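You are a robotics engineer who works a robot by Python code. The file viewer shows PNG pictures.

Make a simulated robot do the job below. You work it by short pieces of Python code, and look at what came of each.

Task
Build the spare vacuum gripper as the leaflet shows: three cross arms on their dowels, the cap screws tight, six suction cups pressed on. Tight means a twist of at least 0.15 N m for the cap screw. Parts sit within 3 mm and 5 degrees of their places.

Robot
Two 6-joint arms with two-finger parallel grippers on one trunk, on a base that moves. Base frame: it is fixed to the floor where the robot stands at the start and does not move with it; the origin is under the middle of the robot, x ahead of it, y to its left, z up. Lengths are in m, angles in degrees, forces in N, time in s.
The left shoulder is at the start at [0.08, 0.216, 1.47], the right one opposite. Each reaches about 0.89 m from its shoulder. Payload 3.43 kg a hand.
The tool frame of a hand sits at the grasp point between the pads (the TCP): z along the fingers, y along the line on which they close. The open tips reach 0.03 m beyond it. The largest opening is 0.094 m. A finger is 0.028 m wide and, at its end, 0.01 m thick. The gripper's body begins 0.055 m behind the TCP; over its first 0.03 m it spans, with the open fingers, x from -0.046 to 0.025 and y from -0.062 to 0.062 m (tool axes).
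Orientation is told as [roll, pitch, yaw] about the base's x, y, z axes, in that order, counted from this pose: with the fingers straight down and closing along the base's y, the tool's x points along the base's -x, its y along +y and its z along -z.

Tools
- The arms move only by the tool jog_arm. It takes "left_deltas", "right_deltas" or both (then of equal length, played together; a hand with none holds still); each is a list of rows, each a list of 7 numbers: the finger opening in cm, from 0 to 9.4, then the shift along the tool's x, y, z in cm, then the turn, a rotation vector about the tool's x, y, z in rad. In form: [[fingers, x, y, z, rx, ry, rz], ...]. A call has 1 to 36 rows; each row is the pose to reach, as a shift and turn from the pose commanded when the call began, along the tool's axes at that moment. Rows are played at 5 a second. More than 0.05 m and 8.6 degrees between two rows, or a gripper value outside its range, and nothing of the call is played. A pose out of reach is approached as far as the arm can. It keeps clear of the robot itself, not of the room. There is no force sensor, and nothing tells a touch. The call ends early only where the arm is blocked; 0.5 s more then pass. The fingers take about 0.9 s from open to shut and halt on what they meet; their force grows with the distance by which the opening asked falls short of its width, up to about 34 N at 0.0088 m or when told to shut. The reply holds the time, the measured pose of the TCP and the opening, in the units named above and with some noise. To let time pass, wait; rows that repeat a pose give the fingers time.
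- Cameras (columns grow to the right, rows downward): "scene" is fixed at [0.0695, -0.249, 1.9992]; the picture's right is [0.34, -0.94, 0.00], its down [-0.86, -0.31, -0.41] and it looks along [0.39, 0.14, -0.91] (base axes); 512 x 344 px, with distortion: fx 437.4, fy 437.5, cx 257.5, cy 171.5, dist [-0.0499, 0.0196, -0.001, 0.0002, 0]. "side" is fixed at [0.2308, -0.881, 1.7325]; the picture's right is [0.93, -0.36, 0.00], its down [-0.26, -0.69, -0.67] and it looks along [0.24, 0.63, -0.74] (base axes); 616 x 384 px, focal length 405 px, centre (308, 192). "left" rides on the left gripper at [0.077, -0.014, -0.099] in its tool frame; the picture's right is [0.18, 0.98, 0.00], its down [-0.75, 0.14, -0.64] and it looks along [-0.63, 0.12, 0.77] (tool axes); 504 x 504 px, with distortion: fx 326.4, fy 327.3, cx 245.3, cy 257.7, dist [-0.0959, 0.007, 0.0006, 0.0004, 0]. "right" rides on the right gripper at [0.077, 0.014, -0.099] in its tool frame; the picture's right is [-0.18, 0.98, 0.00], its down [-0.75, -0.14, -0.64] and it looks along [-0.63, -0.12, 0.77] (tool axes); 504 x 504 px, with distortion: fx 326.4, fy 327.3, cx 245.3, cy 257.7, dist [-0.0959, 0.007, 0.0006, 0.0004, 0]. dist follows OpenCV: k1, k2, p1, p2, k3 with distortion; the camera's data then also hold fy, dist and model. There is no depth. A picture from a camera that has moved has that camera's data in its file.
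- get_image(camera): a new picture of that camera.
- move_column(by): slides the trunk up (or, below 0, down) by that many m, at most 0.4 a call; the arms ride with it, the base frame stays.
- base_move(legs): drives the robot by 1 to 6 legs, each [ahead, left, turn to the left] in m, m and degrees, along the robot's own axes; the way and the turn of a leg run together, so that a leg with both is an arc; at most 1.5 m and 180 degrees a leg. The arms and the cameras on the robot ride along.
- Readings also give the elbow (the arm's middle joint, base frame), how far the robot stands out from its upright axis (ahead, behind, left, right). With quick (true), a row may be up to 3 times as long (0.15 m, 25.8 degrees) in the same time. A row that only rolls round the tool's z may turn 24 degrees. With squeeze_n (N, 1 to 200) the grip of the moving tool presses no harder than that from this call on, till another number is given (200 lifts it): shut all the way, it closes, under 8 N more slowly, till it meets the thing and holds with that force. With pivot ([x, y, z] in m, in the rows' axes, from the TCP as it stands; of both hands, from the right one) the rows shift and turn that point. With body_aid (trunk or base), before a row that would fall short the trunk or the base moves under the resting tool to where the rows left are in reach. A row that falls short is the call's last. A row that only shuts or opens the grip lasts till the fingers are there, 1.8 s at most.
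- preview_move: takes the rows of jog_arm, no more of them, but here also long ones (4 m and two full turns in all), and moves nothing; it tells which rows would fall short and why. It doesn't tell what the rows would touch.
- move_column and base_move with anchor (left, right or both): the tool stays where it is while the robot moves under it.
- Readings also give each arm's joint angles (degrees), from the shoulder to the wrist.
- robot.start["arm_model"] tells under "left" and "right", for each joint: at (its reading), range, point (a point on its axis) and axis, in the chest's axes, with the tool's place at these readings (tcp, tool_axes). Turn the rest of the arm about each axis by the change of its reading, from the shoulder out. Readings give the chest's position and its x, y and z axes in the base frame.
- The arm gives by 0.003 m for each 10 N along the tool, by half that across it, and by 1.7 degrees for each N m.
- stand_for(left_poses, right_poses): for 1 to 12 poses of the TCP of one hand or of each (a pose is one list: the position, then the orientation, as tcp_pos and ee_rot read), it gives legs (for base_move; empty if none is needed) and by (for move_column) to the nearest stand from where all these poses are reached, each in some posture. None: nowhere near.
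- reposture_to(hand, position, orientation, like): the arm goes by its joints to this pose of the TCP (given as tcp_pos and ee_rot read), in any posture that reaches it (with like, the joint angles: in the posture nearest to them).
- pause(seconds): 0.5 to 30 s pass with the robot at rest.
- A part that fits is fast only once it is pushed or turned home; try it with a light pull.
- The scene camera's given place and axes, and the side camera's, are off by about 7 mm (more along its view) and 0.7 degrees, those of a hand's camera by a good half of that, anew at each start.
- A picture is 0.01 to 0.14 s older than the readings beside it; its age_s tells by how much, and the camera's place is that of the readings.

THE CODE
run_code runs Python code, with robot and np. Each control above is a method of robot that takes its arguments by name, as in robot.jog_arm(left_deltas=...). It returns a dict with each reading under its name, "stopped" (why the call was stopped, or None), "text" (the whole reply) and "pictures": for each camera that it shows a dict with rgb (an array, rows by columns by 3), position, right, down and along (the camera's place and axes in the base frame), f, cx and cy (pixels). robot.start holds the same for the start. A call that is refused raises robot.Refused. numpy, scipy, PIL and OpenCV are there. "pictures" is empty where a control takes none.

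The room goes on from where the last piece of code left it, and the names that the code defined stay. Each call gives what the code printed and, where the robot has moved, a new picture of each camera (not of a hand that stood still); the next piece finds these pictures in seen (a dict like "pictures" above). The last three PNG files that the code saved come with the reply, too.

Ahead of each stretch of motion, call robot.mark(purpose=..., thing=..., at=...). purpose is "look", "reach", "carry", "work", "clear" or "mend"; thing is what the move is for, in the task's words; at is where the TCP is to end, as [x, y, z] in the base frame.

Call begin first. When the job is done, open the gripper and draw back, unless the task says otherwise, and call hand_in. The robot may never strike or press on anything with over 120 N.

Request:
begin()

```text
The code runs in /workdir/runs/start0.
clock: 0.0
left_tcp_pos: [0.6329, -0.0788, 1.1892]
left_ee_rot: [0.0, 0.1, 0.1]
left_opening: 0.094
left_joint angles: [-28.1, 56.1, 0.0, 58.2, 0.0, -114.3, 28.0]
left_elbow: [0.3658, 0.0648, 1.3004]
right_tcp_pos: [0.2716, -0.6921, 1.0003]
right_ee_rot: [0.0, 0.1, 0.0]
right_opening: 0.094
right_joint angles: [68.1, 26.9, 0.0, 77.3, 0.0, -104.1, -68.1]
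right_elbow: [0.1511, -0.3947, 1.1628]
trunk travel left (down, up): [-0.801, 0.039]
robot x, y, heading: [-0.0003, 0.0018, 0.1]
stands out: [0.686, 0.332, 0.31, 0.755]
chest position: [-0.0001, 0.0009, 1.4703]
chest axes: [[1.0, 0.0, -0.0002], [0.0, 1.0, 0.0002], [0.0002, -0.0002, 1.0]]
at 0 s; pictures: scene, right, left, side
```

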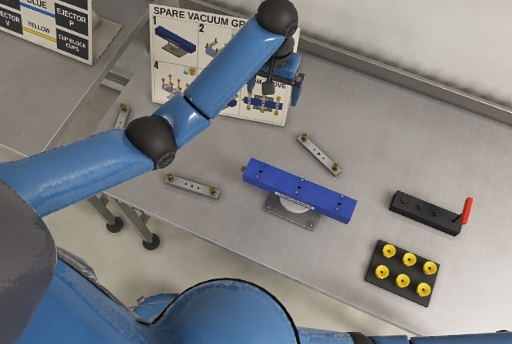

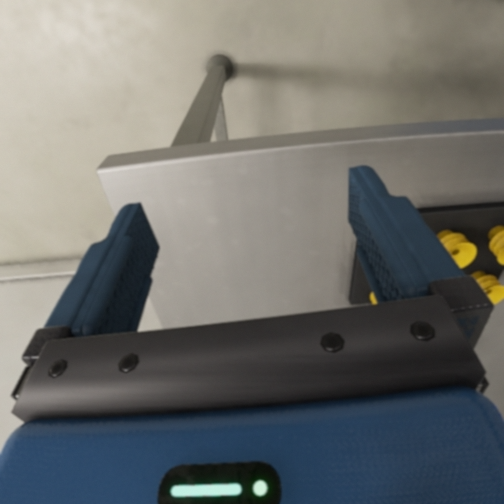

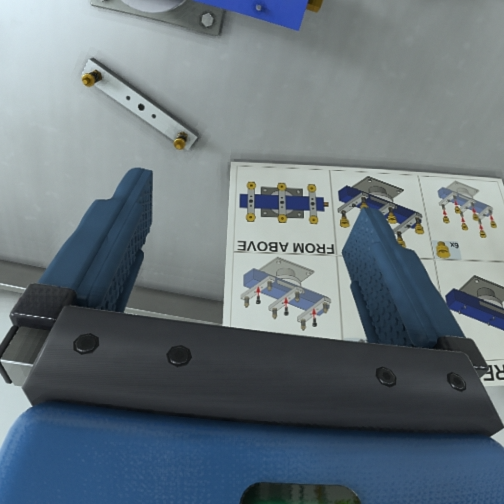

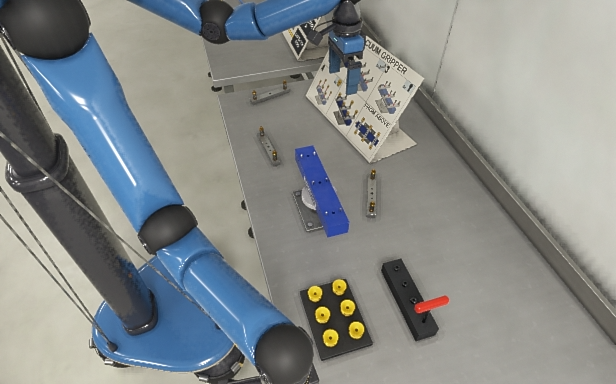

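```python
import cv2, json
from PIL import Image
print(robot.start.keys())
P=robot.start['pictures']
for k,v in P.items():
    print(k,{a:(b if a!='rgb' else b.shape) for a,b in v.items()})
print(robot.start['arm_model'])
def up(rgb,box,s,name,rot=0):
    x0,y0,x1,y1=box
    im=Image.fromarray(rgb).crop(box).resize((int((x1-x0)*s),int((y1-y0)*s)),Image.LANCZOS)
    if rot: im=im.rotate(rot,expand=True)
    im.save(name)
up(P['left']['rgb'],(215,150,504,400),4,'a.png',180)
up(P['scene']['rgb'],(0,0,512,344),3,'b.png')
up(P['side']['rgb'],(200,0,500,384),4,'c.png')
```

```text
dict_keys(['stopped', 'text', 'clock', 'left_tcp_pos', 'left_ee_rot', 'left_opening', 'left_joint angles', 'left_elbow', 'right_tcp_pos', 'right_ee_rot', 'right_opening', 'right_joint angles', 'right_elbow', 'trunk travel left (down, up)', 'robot x, y, heading', 'stands out', 'chest position', 'chest axes', 'pictures', 'arm_model'])
scene {'position': array([ 0.0695, -0.249 ,  1.9992]), 'right': array([ 0.3427, -0.9394,  0.    ]), 'down': array([-0.8556, -0.3121, -0.413 ]), 'along': array([ 0.388 ,  0.1416, -0.9107]), 'f': 437.4, 'cx': 257.5, 'cy': 171.5, 'fy': 437.5, 'dist': array([-0.0499,  0.0196, -0.001 ,  0.0002,  0.    ]), 'model': 'radial', 'age_s': 0.031, 'rgb': (344, 512, 3)}
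right {'position': array([ 0.1941, -0.6785,  1.0985]), 'right': array([1.854e-01, 9.827e-01, 5.000e-04]), 'down': array([ 0.7538, -0.1426,  0.6415]), 'along': array([ 0.6304, -0.1185, -0.7671]), 'f': 326.4, 'cx': 245.3, 'cy': 257.7, 'fy': 327.3, 'dist': array([-0.0959,  0.007 ,  0.0006,  0.0004,  0.    ]), 'model': 'radial', 'age_s': 0.021, 'rgb': (504, 504, 3)}
left {'position': array([ 0.5567, -0.0952,  1.2878]), 'right': array([-1.845e-01,  9.828e-01,  6.000e-04]), 'down': array([0.753 , 0.141 , 0.6427]), 'along': array([ 0.6316,  0.119 , -0.7661]), 'f': 326.4, 'cx': 245.3, 'cy': 257.7, 'fy': 327.3, 'dist': array([-0.0959,  0.007 ,  0.0006,  0.0004,  0.    ]), 'model': 'radial', 'age_s': 0.027, 'rgb': (504, 504, 3)}
side {'position': array([ 0.2308, -0.881 ,  1.7325]), 'right': array([ 0.9346, -0.3556,  0.    ]), 'down': array([-0.2635, -0.6925, -0.6716]), 'along': array([ 0.2388,  0.6277, -0.7409]), 'f': 405.1, 'cx': 308.0, 'cy': 192.0, 'age_s': 0.021, 'rgb': (384, 616, 3)}
{'left': {'at': [-28.05, 56.11, 0.0, 58.16, -0.01, -114.26, 28.05], 'range': [[-107.0, 107.0], [-66.0, 124.0], [0.0, 0.0], [2.0, 147.0], [-164.0, 164.0], [-115.0, 115.0], [-172.0, 172.0]], 'point': [[0.0796, 0.2159, 0.1021], [0.0797, 0.2159, 0.0002], [0.1593, 0.1734, -0.0604], [0.3634, 0.0647, -0.1711], [0.4586, 0.014, -0.1631], [0.6323, -0.0786, -0.0743], [0.6323, -0.0786, -0.1443]], 'axis': [[-0.0002, 0.0002, 1.0], [-0.4703, -0.8825, 0.0], [0.0, 0.0, 0.0], [-0.4703, -0.8825, 0.0], [-0.8044, 0.4287, -0.4112], [-0.4703, -0.8825, 0.0], [-0.0003, 0.0001, 1.0]], 'slides': [False, False, False, False, False, False, False], 'tcp': [0.6324, -0.0786, -0.2793], 'tool_axes': [[-1.0, 0.0001, -0.0003], [0.0001, 1.0, -0.0001], [0.0003, -0.0001, -1.0]]}, 'right': {'at': [68.09, 26.88, 0.0, 77.26, -0.01, -104.14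, -68.09], 'range': [[-107.0, 107.0], [-66.0, 124.0], [0.0, 0.0], [2.0, 147.0], [-164.0, 164.0], [-115.0, 115.0], [-172.0, 172.0]], 'point': [[0.0796, -0.2153, 0.1021], [0.0797, -0.2154, 0.0003], [0.098, -0.261, -0.0967], [0.1532, -0.3981, -0.3062], [0.1933, -0.4979, -0.3173], [0.2715, -0.6922, -0.2644], [0.2715, -0.6922, -0.3344]], 'axis': [[0.0002, -0.0002, -1.0], [-0.9278, -0.3731, -0.0002], [0.0, 0.0, 0.0], [-0.9278, -0.3731, -0.0002], [0.3618, -0.8996, 0.2445], [-0.9278, -0.3731, -0.0001], [0.0002, -0.0003, -1.0]], 'slides': [False, False, False, False, False, False, False], 'tcp': [0.2715, -0.6922, -0.4694], 'tool_axes': [[-1.0, 0.0001, -0.0002], [0.0001, 1.0, -0.0003], [0.0002, -0.0003, -1.0]]}}
at 0 s; pictures: a.png, b.png, c.png
```

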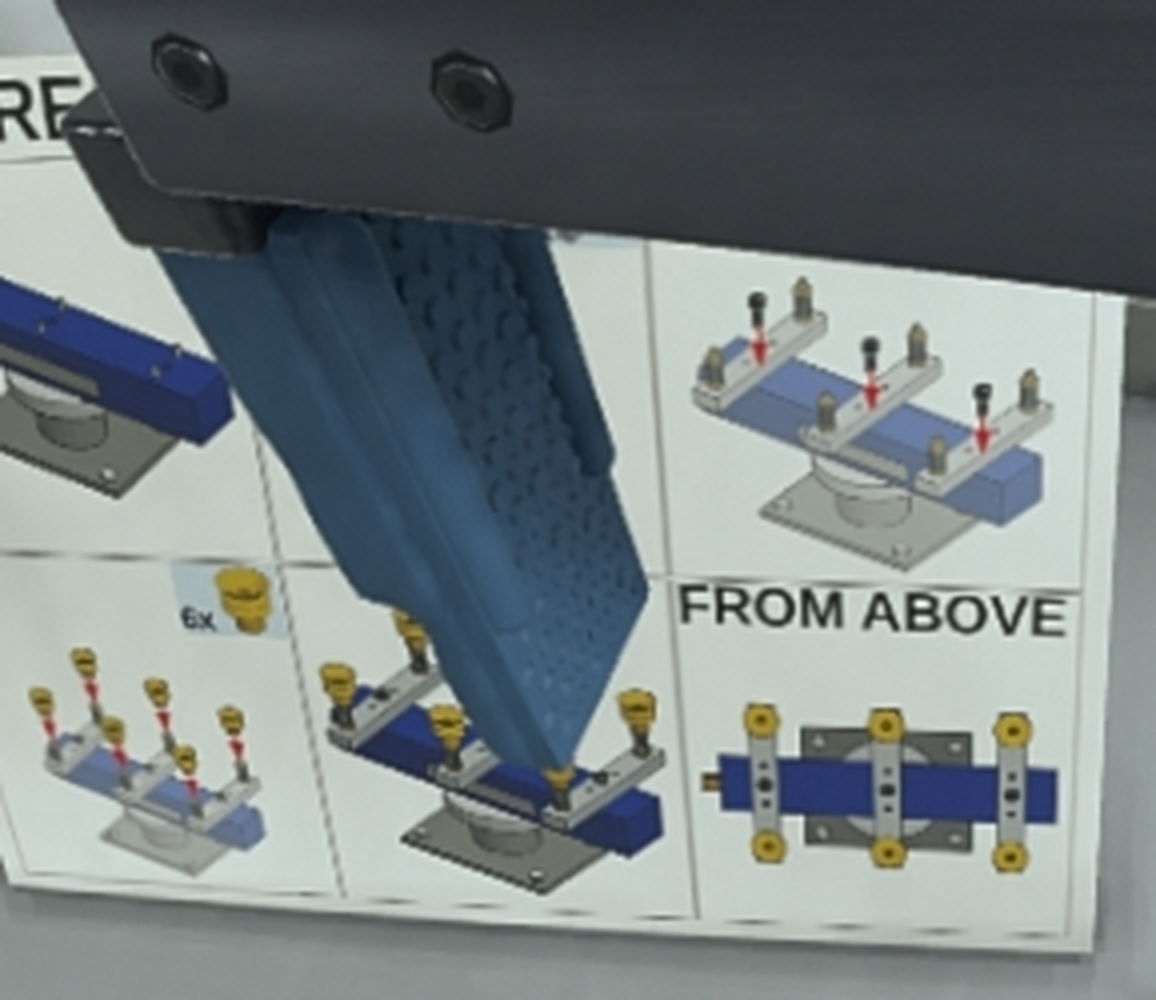

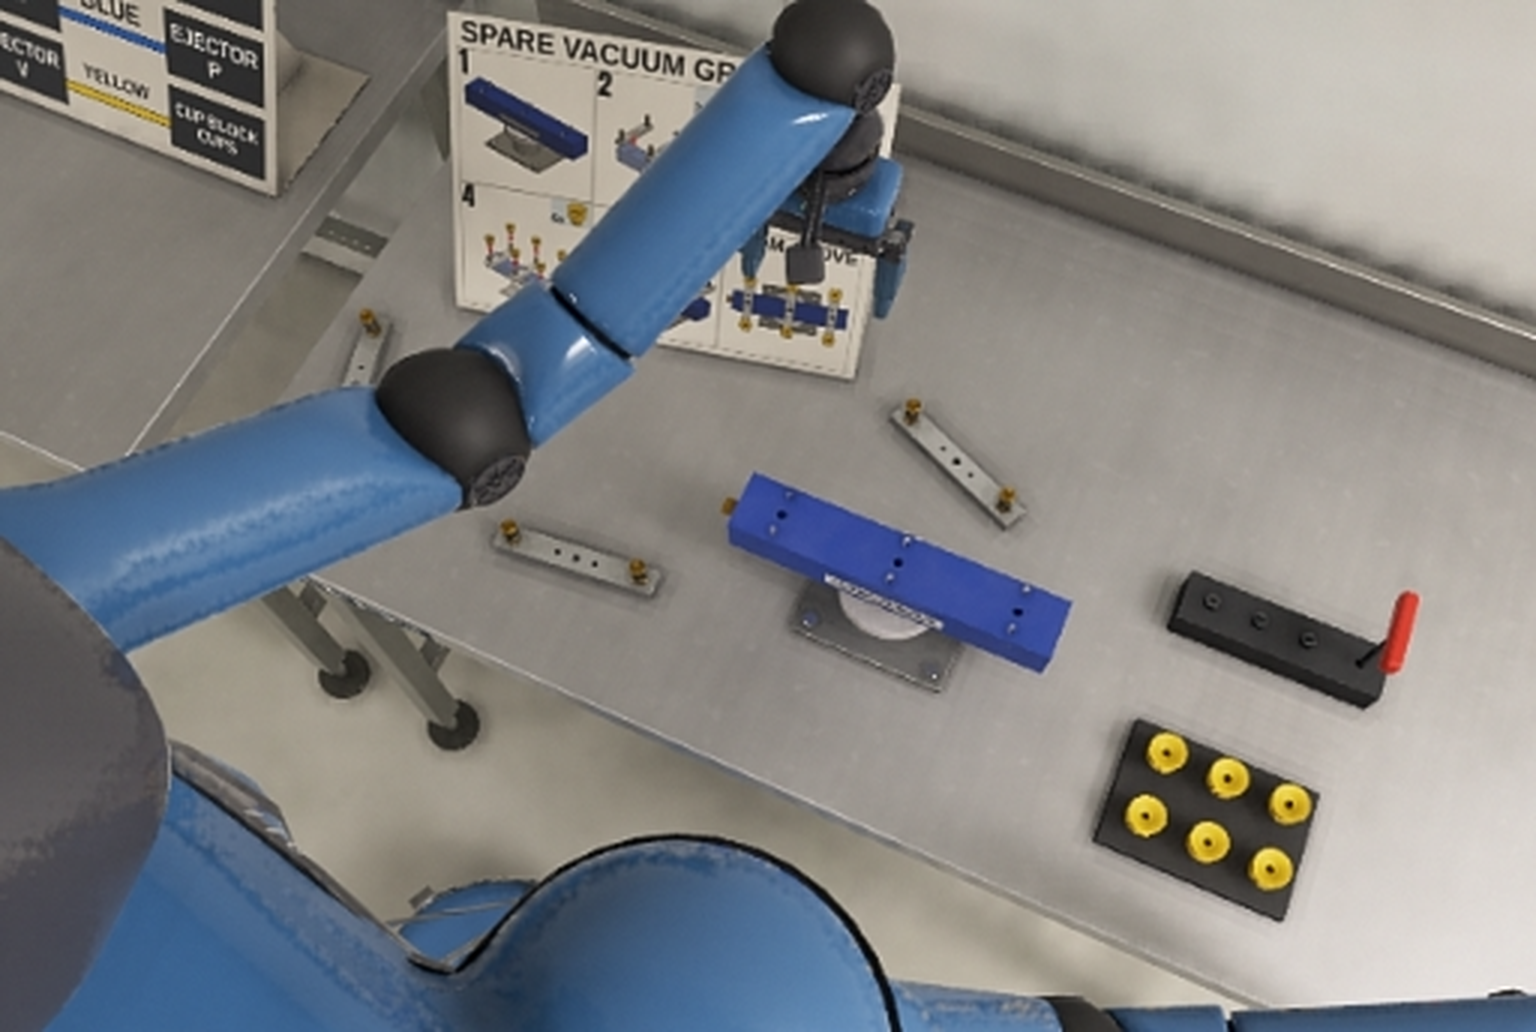

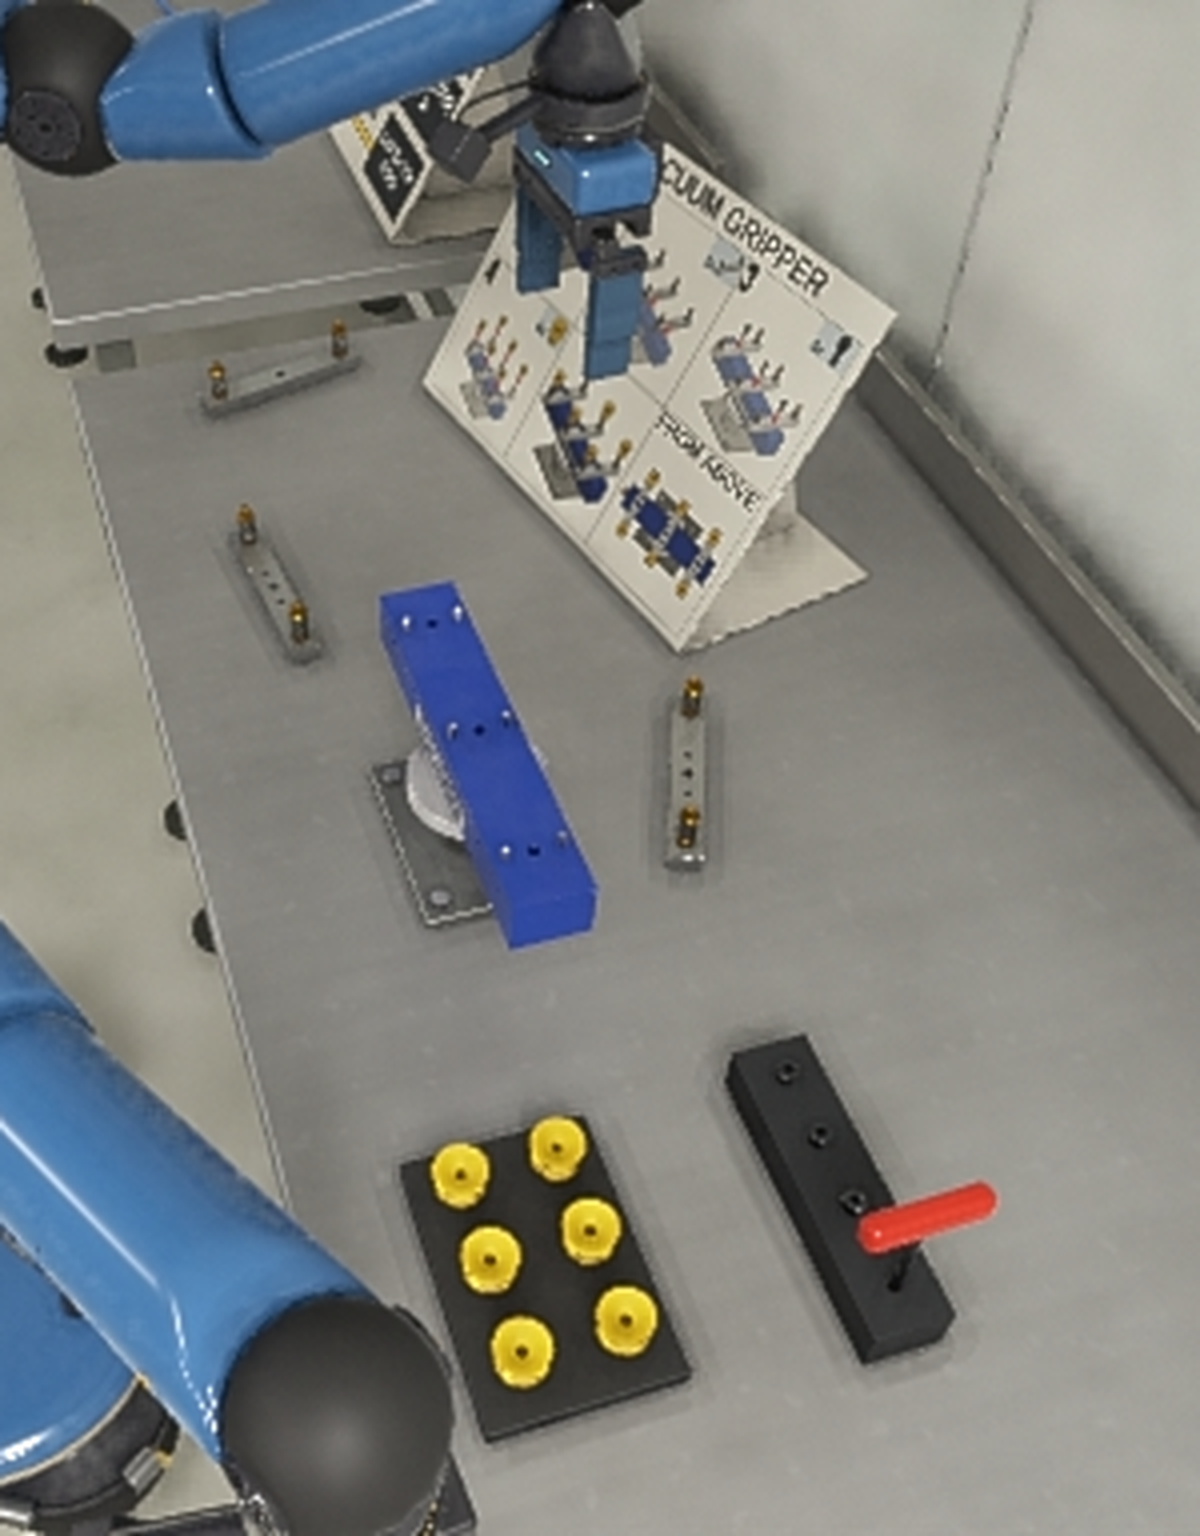

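```python
from scipy.spatial.transform import Rotation as Rot
from scipy.optimize import least_squares
def grab(cam,n=6):
    ims=[];c=None
    for i in range(n):
        r=robot.get_image(camera=cam)
        c=r['pictures'][cam]; ims.append(c['rgb'].astype(float))
    c=dict(c); c['rgb']=np.clip(np.mean(ims,0)+.5,0,255).astype(np.uint8); c['f64']=np.mean(ims,0)
    return c
def Kd(c):
    K=np.array([[c['f'],0,c['cx']],[0,c.get('fy',c['f']),c['cy']],[0,0,1.]])
    return K,np.array(c.get('dist',np.zeros(5)),float)
def Rcam(c):
    M=np.array([c['right'],c['down'],c['along']],float)
    U,_,Vt=np.linalg.svd(M); return U@Vt
def proj(c,X):
    X=np.atleast_2d(np.array(X,float)); K,d=Kd(c)
    Y=(X-c['position'])@Rcam(c).T
    uv,_=cv2.projectPoints(Y.reshape(-1,1,3),np.zeros(3),np.zeros(3),K,d)
    return uv.reshape(-1,2)
def ray(c,uv):
    K,d=Kd(c)
    p=cv2.undistortPointsIter(np.array(uv,float).reshape(-1,1,2),K,d,None,None,(3,50,1e-9)).reshape(2)
    v=Rcam(c).T@np.array([p[0],p[1],1]); return v/np.linalg.norm(v)
def onz(c,uv,z):
    v=ray(c,uv); return c['position']+v*(z-c['position'][2])/v[2]
def tri(obs):
    A=np.zeros((3,3));b=np.zeros(3)
    for c,uv in obs:
        v=ray(c,uv);M=np.eye(3)-np.outer(v,v);A+=M;b+=M@c['position']
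    X=np.linalg.solve(A,b)
    return X,[np.round(proj(c,X)[0]-uv,1) for c,uv in obs]
def crop(c,box,s,name=None,grid=10,gamma=1.0,marks=None,rot=0):
    x0,y0,x1,y1=box
    src=c.get('f64',c['rgb']).astype(np.float32)
    M=np.array([[s,0,-x0*s],[0,s,-y0*s]],float)
    im=cv2.warpAffine(src,M,(int((x1-x0)*s),int((y1-y0)*s)),flags=cv2.INTER_CUBIC)
    im=(255*(np.clip(im,0,255)/255)**gamma).astype(np.uint8).copy()
    if grid:
        for x in range(int(np.ceil(x0/grid))*grid,x1,grid):
            cv2.line(im,(int((x-x0)*s),0),(int((x-x0)*s),8),(255,0,0),1); cv2.putText(im,str(x),(int((x-x0)*s)-10,20),0,0.38,(255,0,0),1)
        for y in range(int(np.ceil(y0/grid))*grid,y1,grid):
            cv2.line(im,(0,int((y-y0)*s)),(8,int((y-y0)*s)),(255,0,0),1); cv2.putText(im,str(y),(10,int((y-y0)*s)+4),0,0.38,(255,0,0),1)
    if marks is not None:
        for m in marks:
            p=(int(round((m[0]-x0)*s)),int(round((m[1]-y0)*s)))
            cv2.drawMarker(im,p,(0,255,0),cv2.MARKER_CROSS,9,1)
    if rot==180: im=im[::-1,::-1].copy()
    if name: Image.fromarray(im).save(name)
    return im
S0=grab('scene',10); D0=grab('side',10); L0=grab('left',8); R0=grab('right',4)
crop(S0,(230,120,370,240),10,'a.png')
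crop(D0,(250,130,400,250),10,'b.png')
crop(L0,(60,0,340,170),5,'c.png')
```

```text
at 0 s; pictures: a.png, b.png, c.png
```

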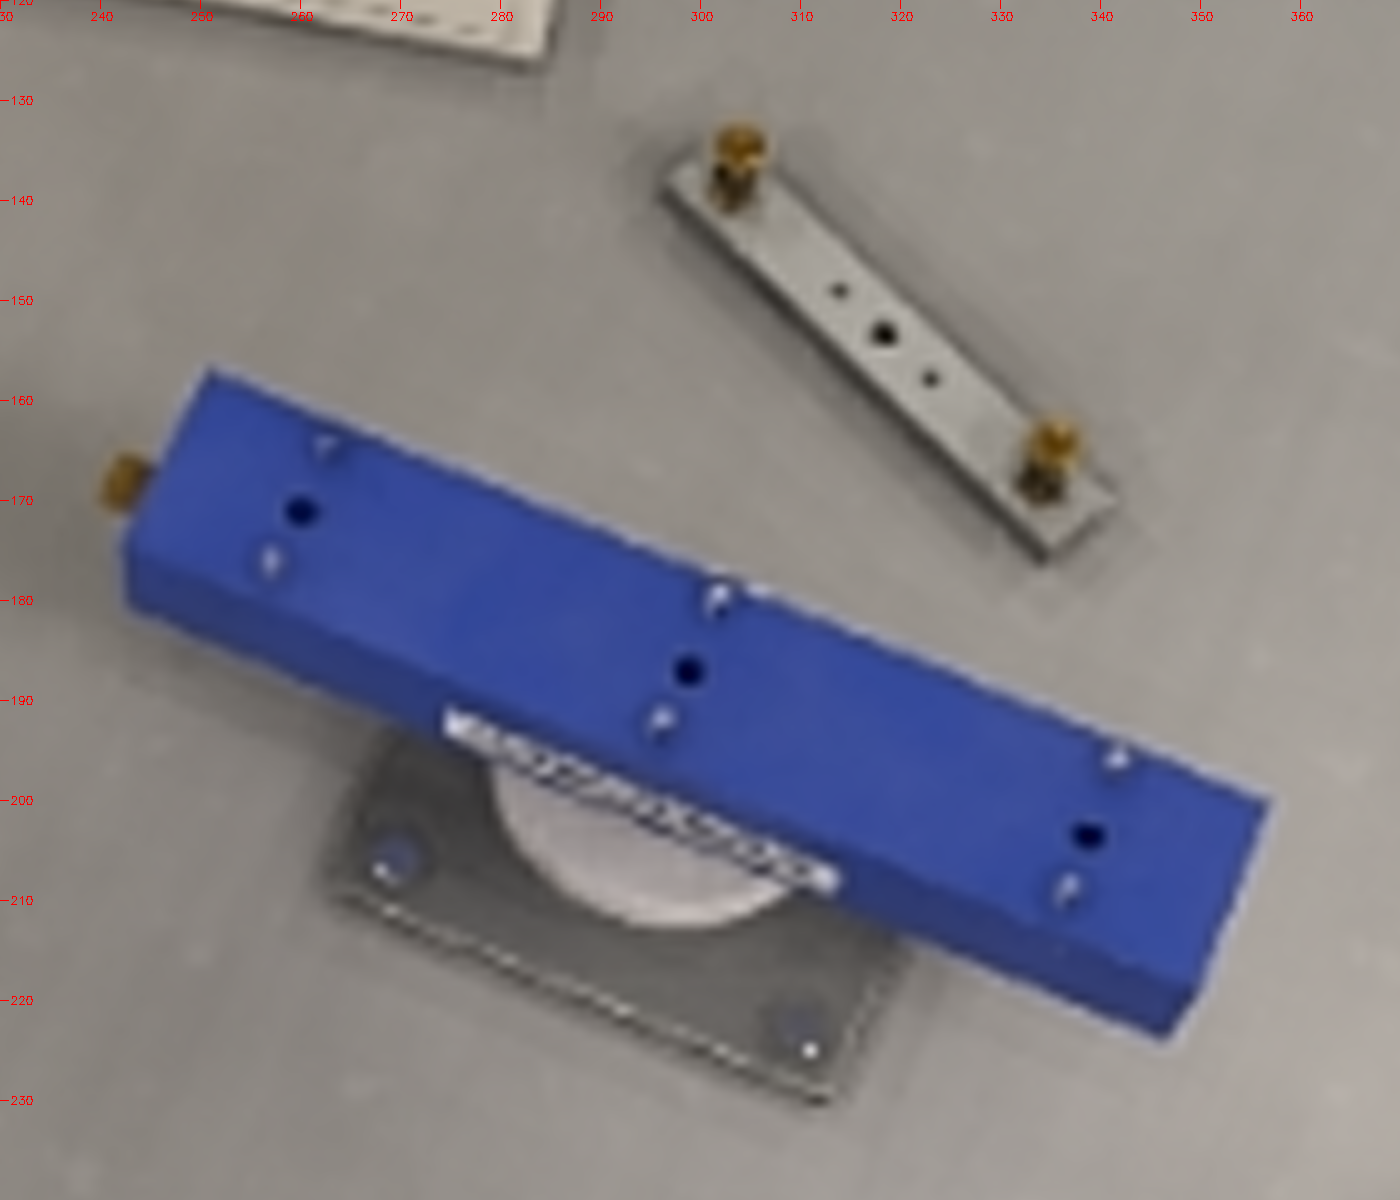

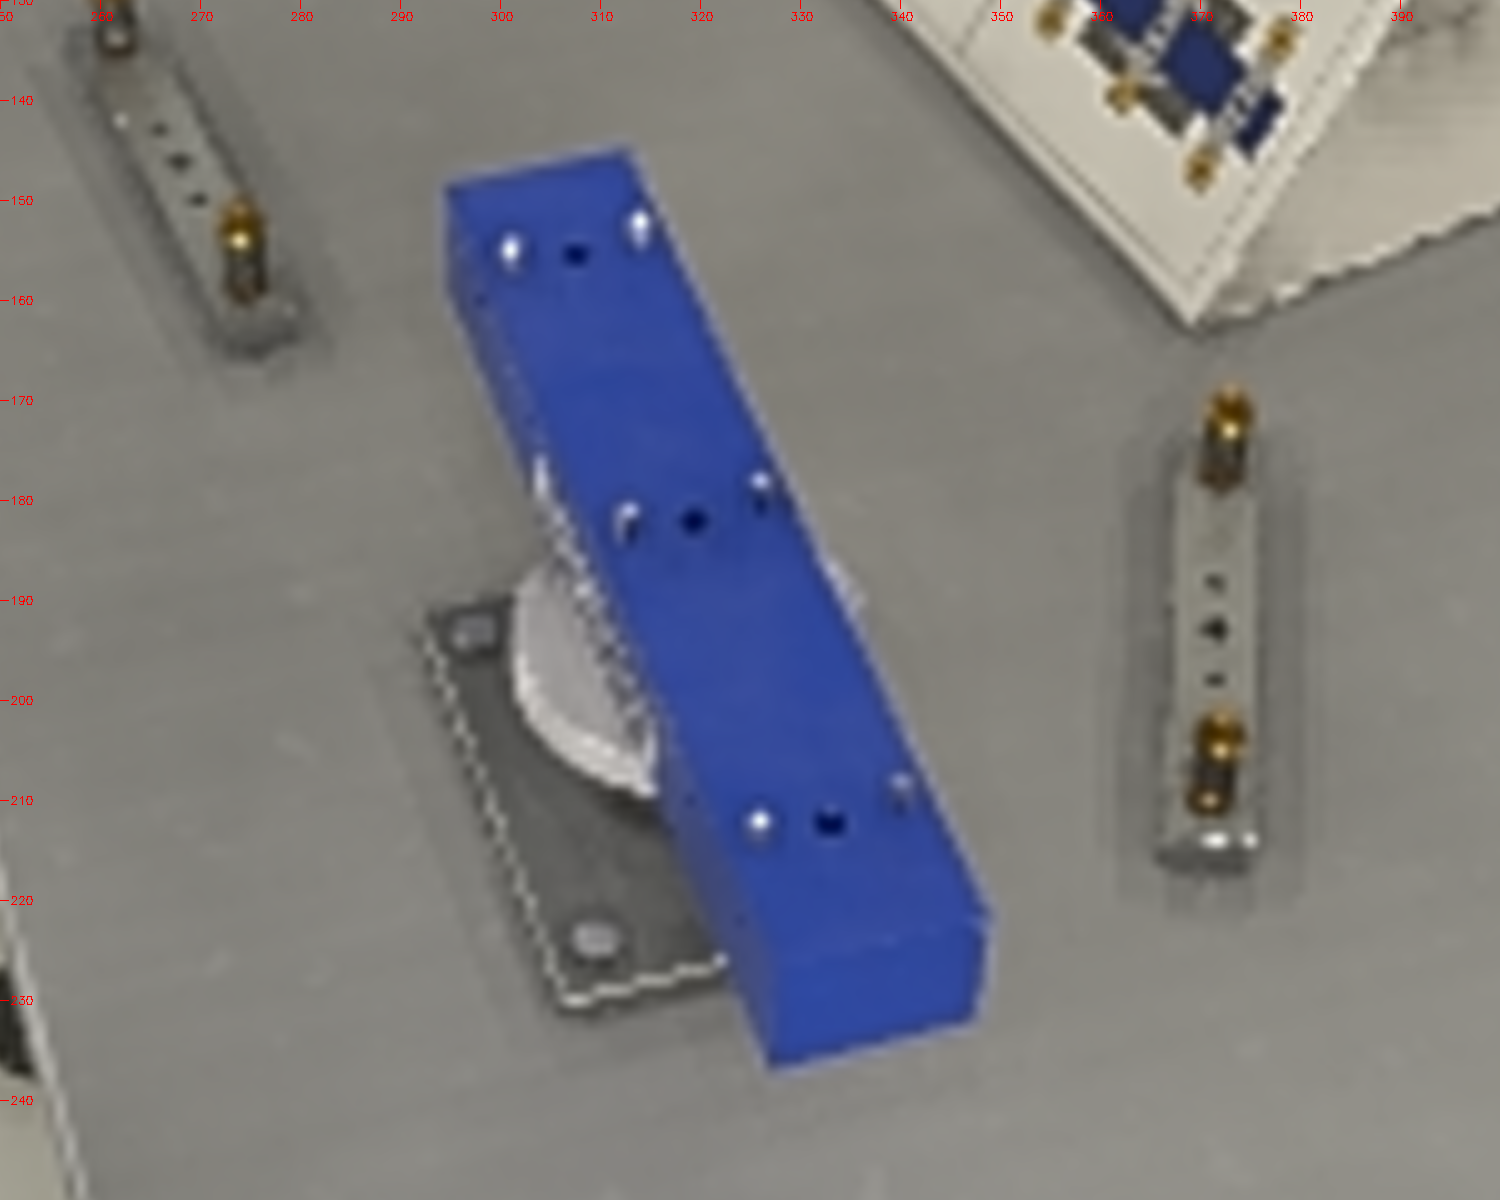

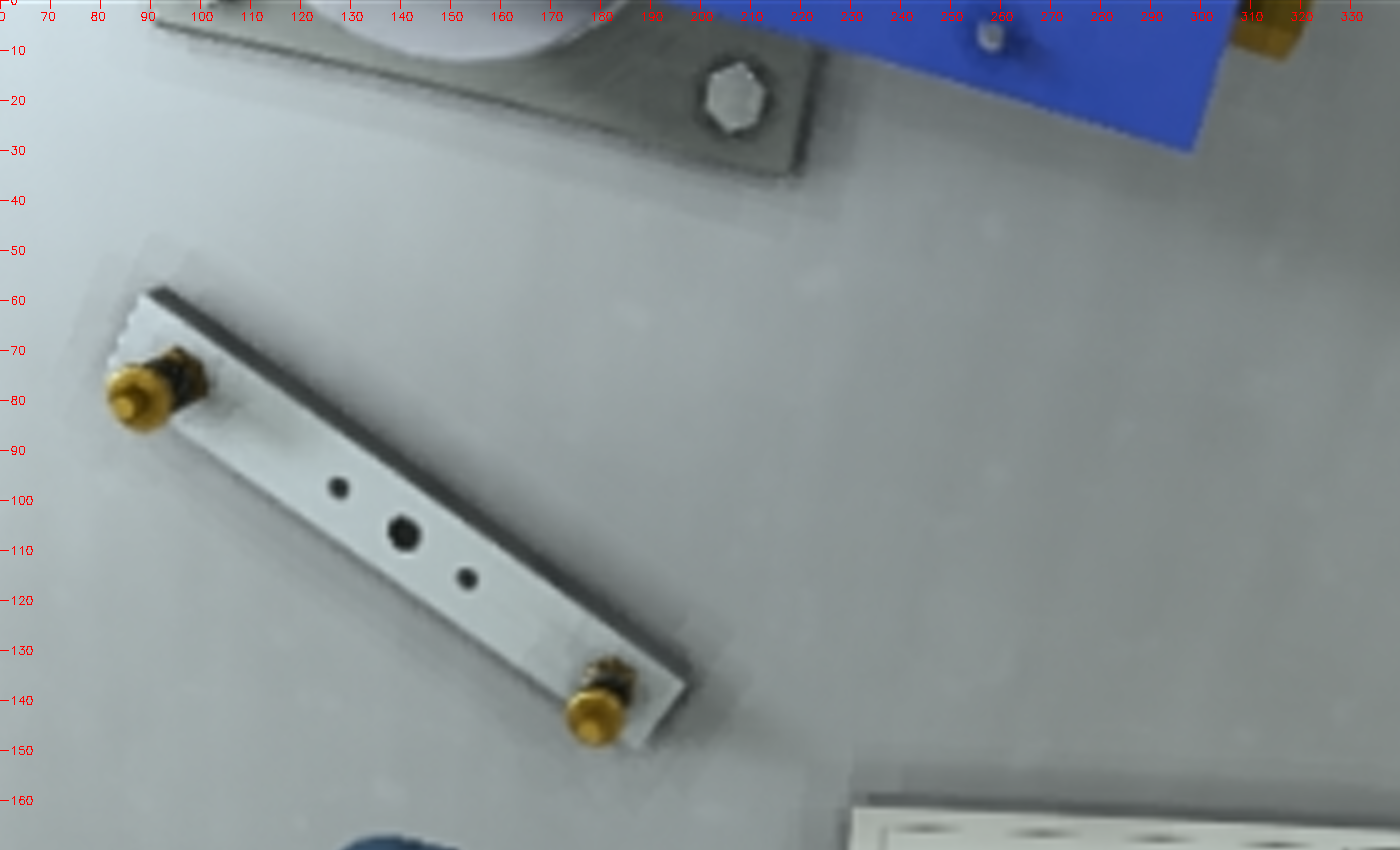

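```python
np.set_printoptions(precision=4,suppress=True,linewidth=150)
pts={'h1':[(S0,(260.1,171.1)),(D0,(307.6,155.4))],
'h2':[(S0,(298.8,187.0)),(D0,(319.4,182.1))],
'h3':[(S0,(338.8,203.5)),(D0,(333.0,212.3))],
'armC':[(S0,(318.4,153.4)),(D0,(371.5,192.9)),(L0,(140.8,106.7))],
'armCd1':[(S0,(313.9,149.0)),(D0,(371.5,188.2)),(L0,(153.4,115.7))],
'armCd2':[(S0,(323.1,157.9)),(D0,(371.5,197.9)),(L0,(127.7,97.5))],
'c1':[(S0,(251,156.7)),(D0,(313,144.7)),(L0,(298.5,30.2))],
'c2':[(S0,(357,200)),(D0,(349,221.5))],
'leaf':[(S0,(284.5,126)),(D0,(369,162.5)),(L0,(230.5,161.5))],
}
for k,o in pts.items(): print(k,*tri(o)); 
for k in ['armC','c1']: print(k,tri(pts[k][:2]))
crop(S0,(355,180,485,315),10,'a.png',gamma=0.7)
crop(D0,(290,250,460,370),9,'b.png',gamma=0.7)
a=crop(S0,(100,90,240,210),7);b=crop(D0,(235,70,305,190),7)
Image.fromarray(np.hstack([a,b])).save('c.png')
```

```text
h1 [ 0.5249 -0.0917  0.9526] [array([ 0.6, -2. ]), array([-1.7,  1.1])]
h2 [ 0.5163 -0.2014  0.9541] [array([ 0.6, -2.2]), array([-1.9,  1.2])]
h3 [ 0.5076 -0.3111  0.9566] [array([ 0.7, -2.5]), array([-2.2,  1.4])]
armC [ 0.6848 -0.2105  0.8517] [array([-1.7, -3.8]), array([0.2, 1.7]), array([-3.1, -6.4])]
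armCd1 [ 0.6934 -0.1939  0.8524] [array([-1.7, -3.6]), array([0.3, 1.5]), array([-3.1, -6.4])]
armCd2 [ 0.6762 -0.2276  0.8506] [array([-1.7, -3.9]), array([0.2, 1.9]), array([-3.2, -6.5])]
c1 [ 0.5641 -0.0465  0.9411] [array([-1.1, -3.4]), array([0. , 1.6]), array([-1.5, -7.7])]
c2 [ 0.532  -0.3523  0.9581] [array([ 0.7, -2.4]), array([-2.3,  1.4])]
leaf [ 0.7397 -0.0865  0.8483] [array([-1.7, -3.4]), array([0.3, 0.8]), array([-3.3, -6.3])]
armC (array([ 0.6723, -0.219 ,  0.8682]), [array([ 0.6, -1.9]), array([-1.7,  1.1])])
c1 (array([ 0.556 , -0.0545,  0.9525]), [array([ 0.5, -1.9]), array([-1.5,  1. ])])
at 0 s; pictures: a.png, b.png, c.png
```

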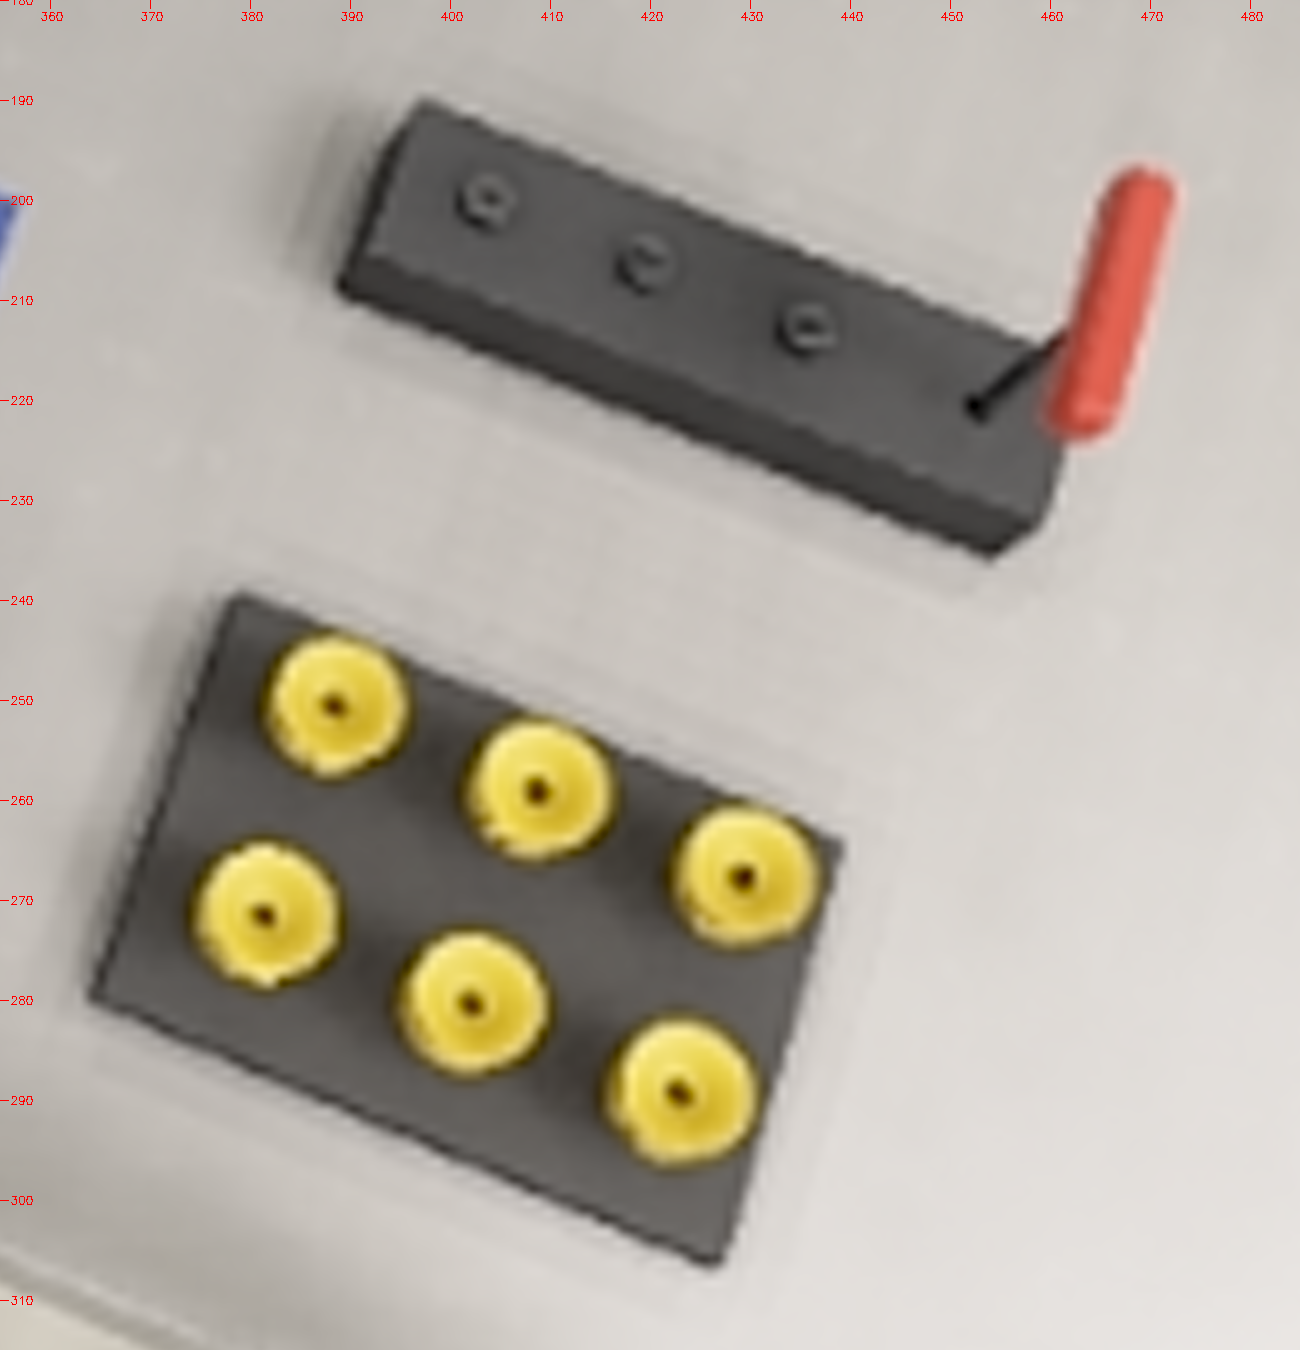

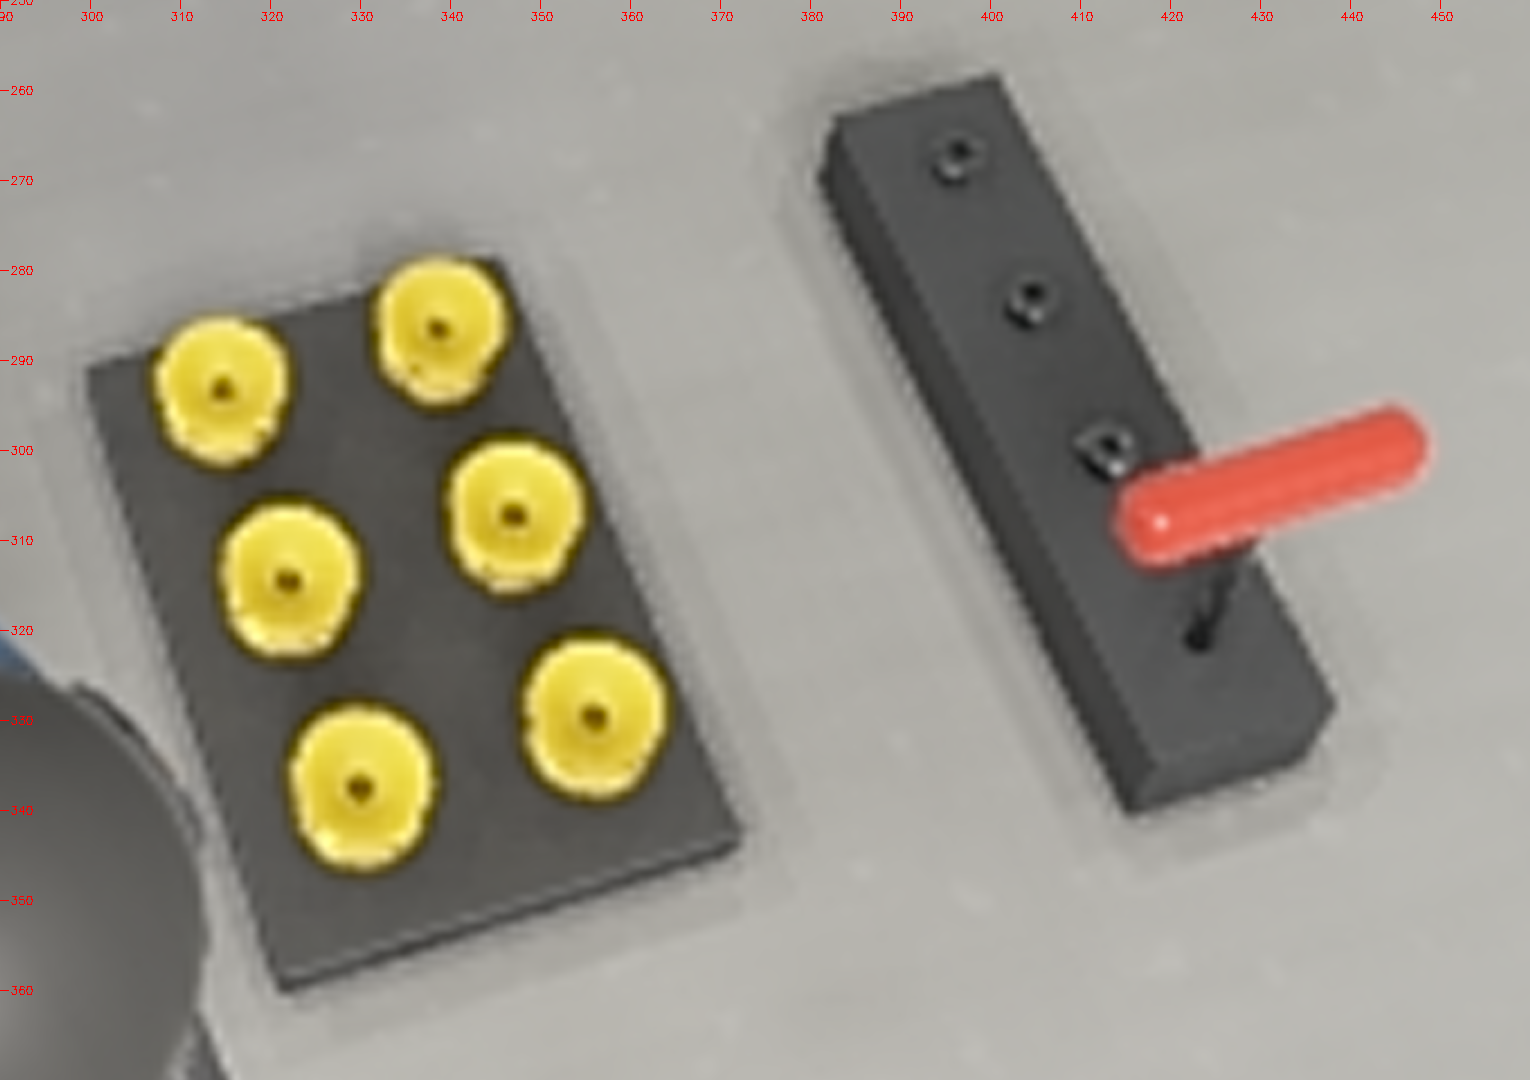

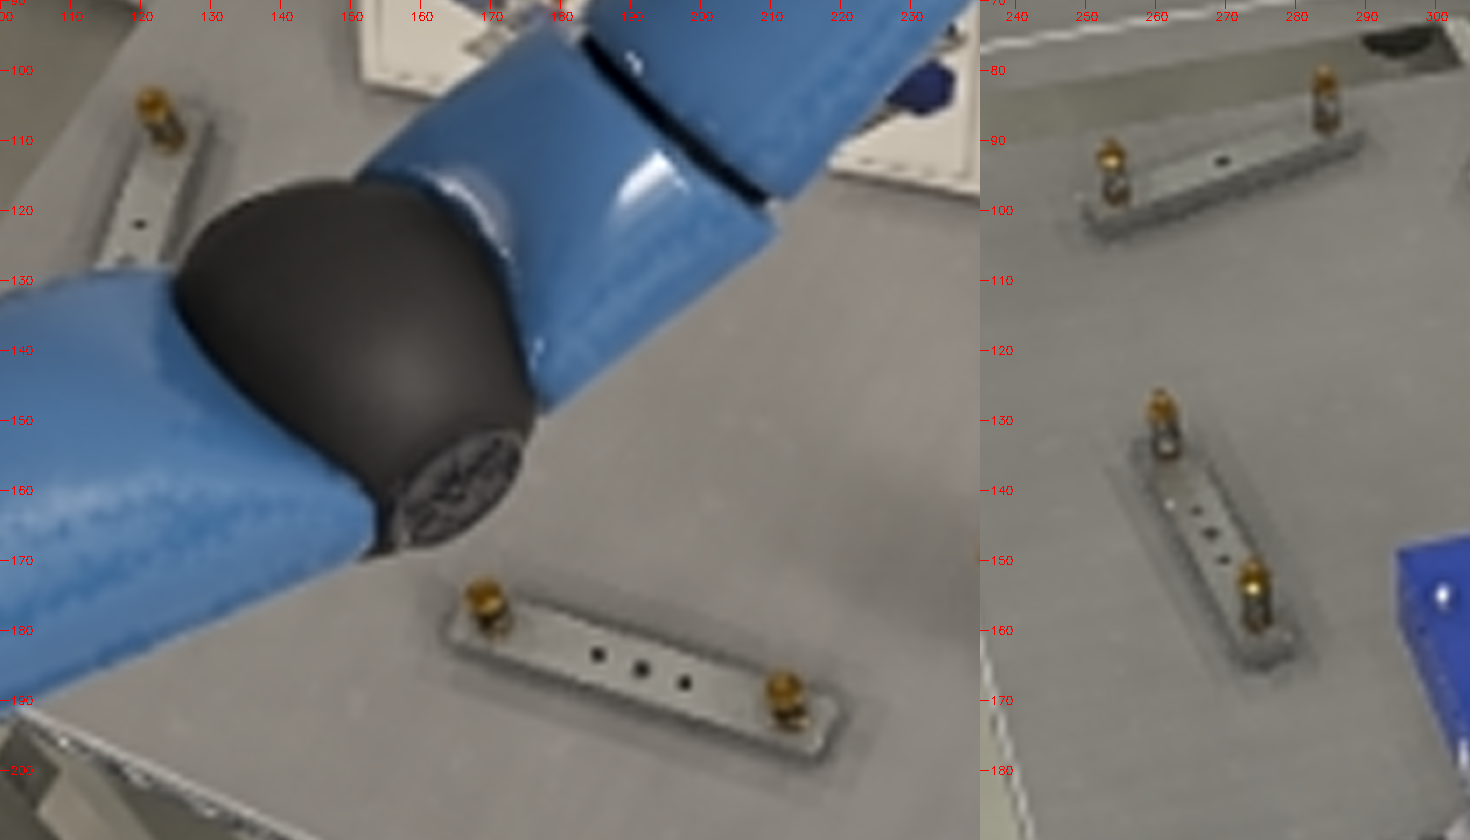

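```python
r=robot.get_image(camera='left'); print(r['text']); print(r.keys())
A=[];B=[];C=[]
for i in range(12):
    r=robot.get_image(camera='left'); c=r['pictures']['left']
    A.append(np.r_[c['position'],c['right'],c['along']])
    if 'left_tcp_pos' in r: B.append(np.r_[r['left_tcp_pos'],r['left_ee_rot'],r['left_opening'],r['left_joint angles']])
print(np.array(A)); print(np.array(B))
crop(D0,(300,30,430,165),10,'a.png',grid=0)
crop(S0,(145,0,310,130),9,'b.png',grid=0)
crop(R0,(330,150,504,330),7,'c.png',gamma=0.8)
```

```text
taken
dict_keys(['stopped', 'text', 'taken', 'pictures'])
[[ 0.5567 -0.0952  1.2878 -0.1845  0.9828  0.0006  0.6316  0.119  -0.7661]
 [ 0.5567 -0.0952  1.2878 -0.1845  0.9828  0.0006  0.6316  0.119  -0.7661]
 [ 0.5567 -0.0952  1.2878 -0.1845  0.9828  0.0006  0.6316  0.119  -0.7661]
 [ 0.5567 -0.0952  1.2878 -0.1845  0.9828  0.0006  0.6316  0.119  -0.7661]
 [ 0.5567 -0.0952  1.2878 -0.1845  0.9828  0.0006  0.6316  0.119  -0.7661]
 [ 0.5567 -0.0952  1.2878 -0.1845  0.9828  0.0006  0.6316  0.119  -0.7661]
 [ 0.5567 -0.0952  1.2878 -0.1845  0.9828  0.0006  0.6316  0.119  -0.7661]
 [ 0.5567 -0.0952  1.2878 -0.1845  0.9828  0.0006  0.6316  0.119  -0.7661]
 [ 0.5567 -0.0952  1.2878 -0.1845  0.9828  0.0006  0.6316  0.119  -0.7661]
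 [ 0.5567 -0.0952  1.2878 -0.1845  0.9828  0.0006  0.6316  0.119  -0.7661]
 [ 0.5567 -0.0952  1.2878 -0.1845  0.9828  0.0006  0.6316  0.119  -0.7661]
 [ 0.5567 -0.0952  1.2878 -0.1845  0.9828  0.0006  0.6316  0.119  -0.7661]]
[]
at 0 s; pictures: a.png, b.png, c.png
```

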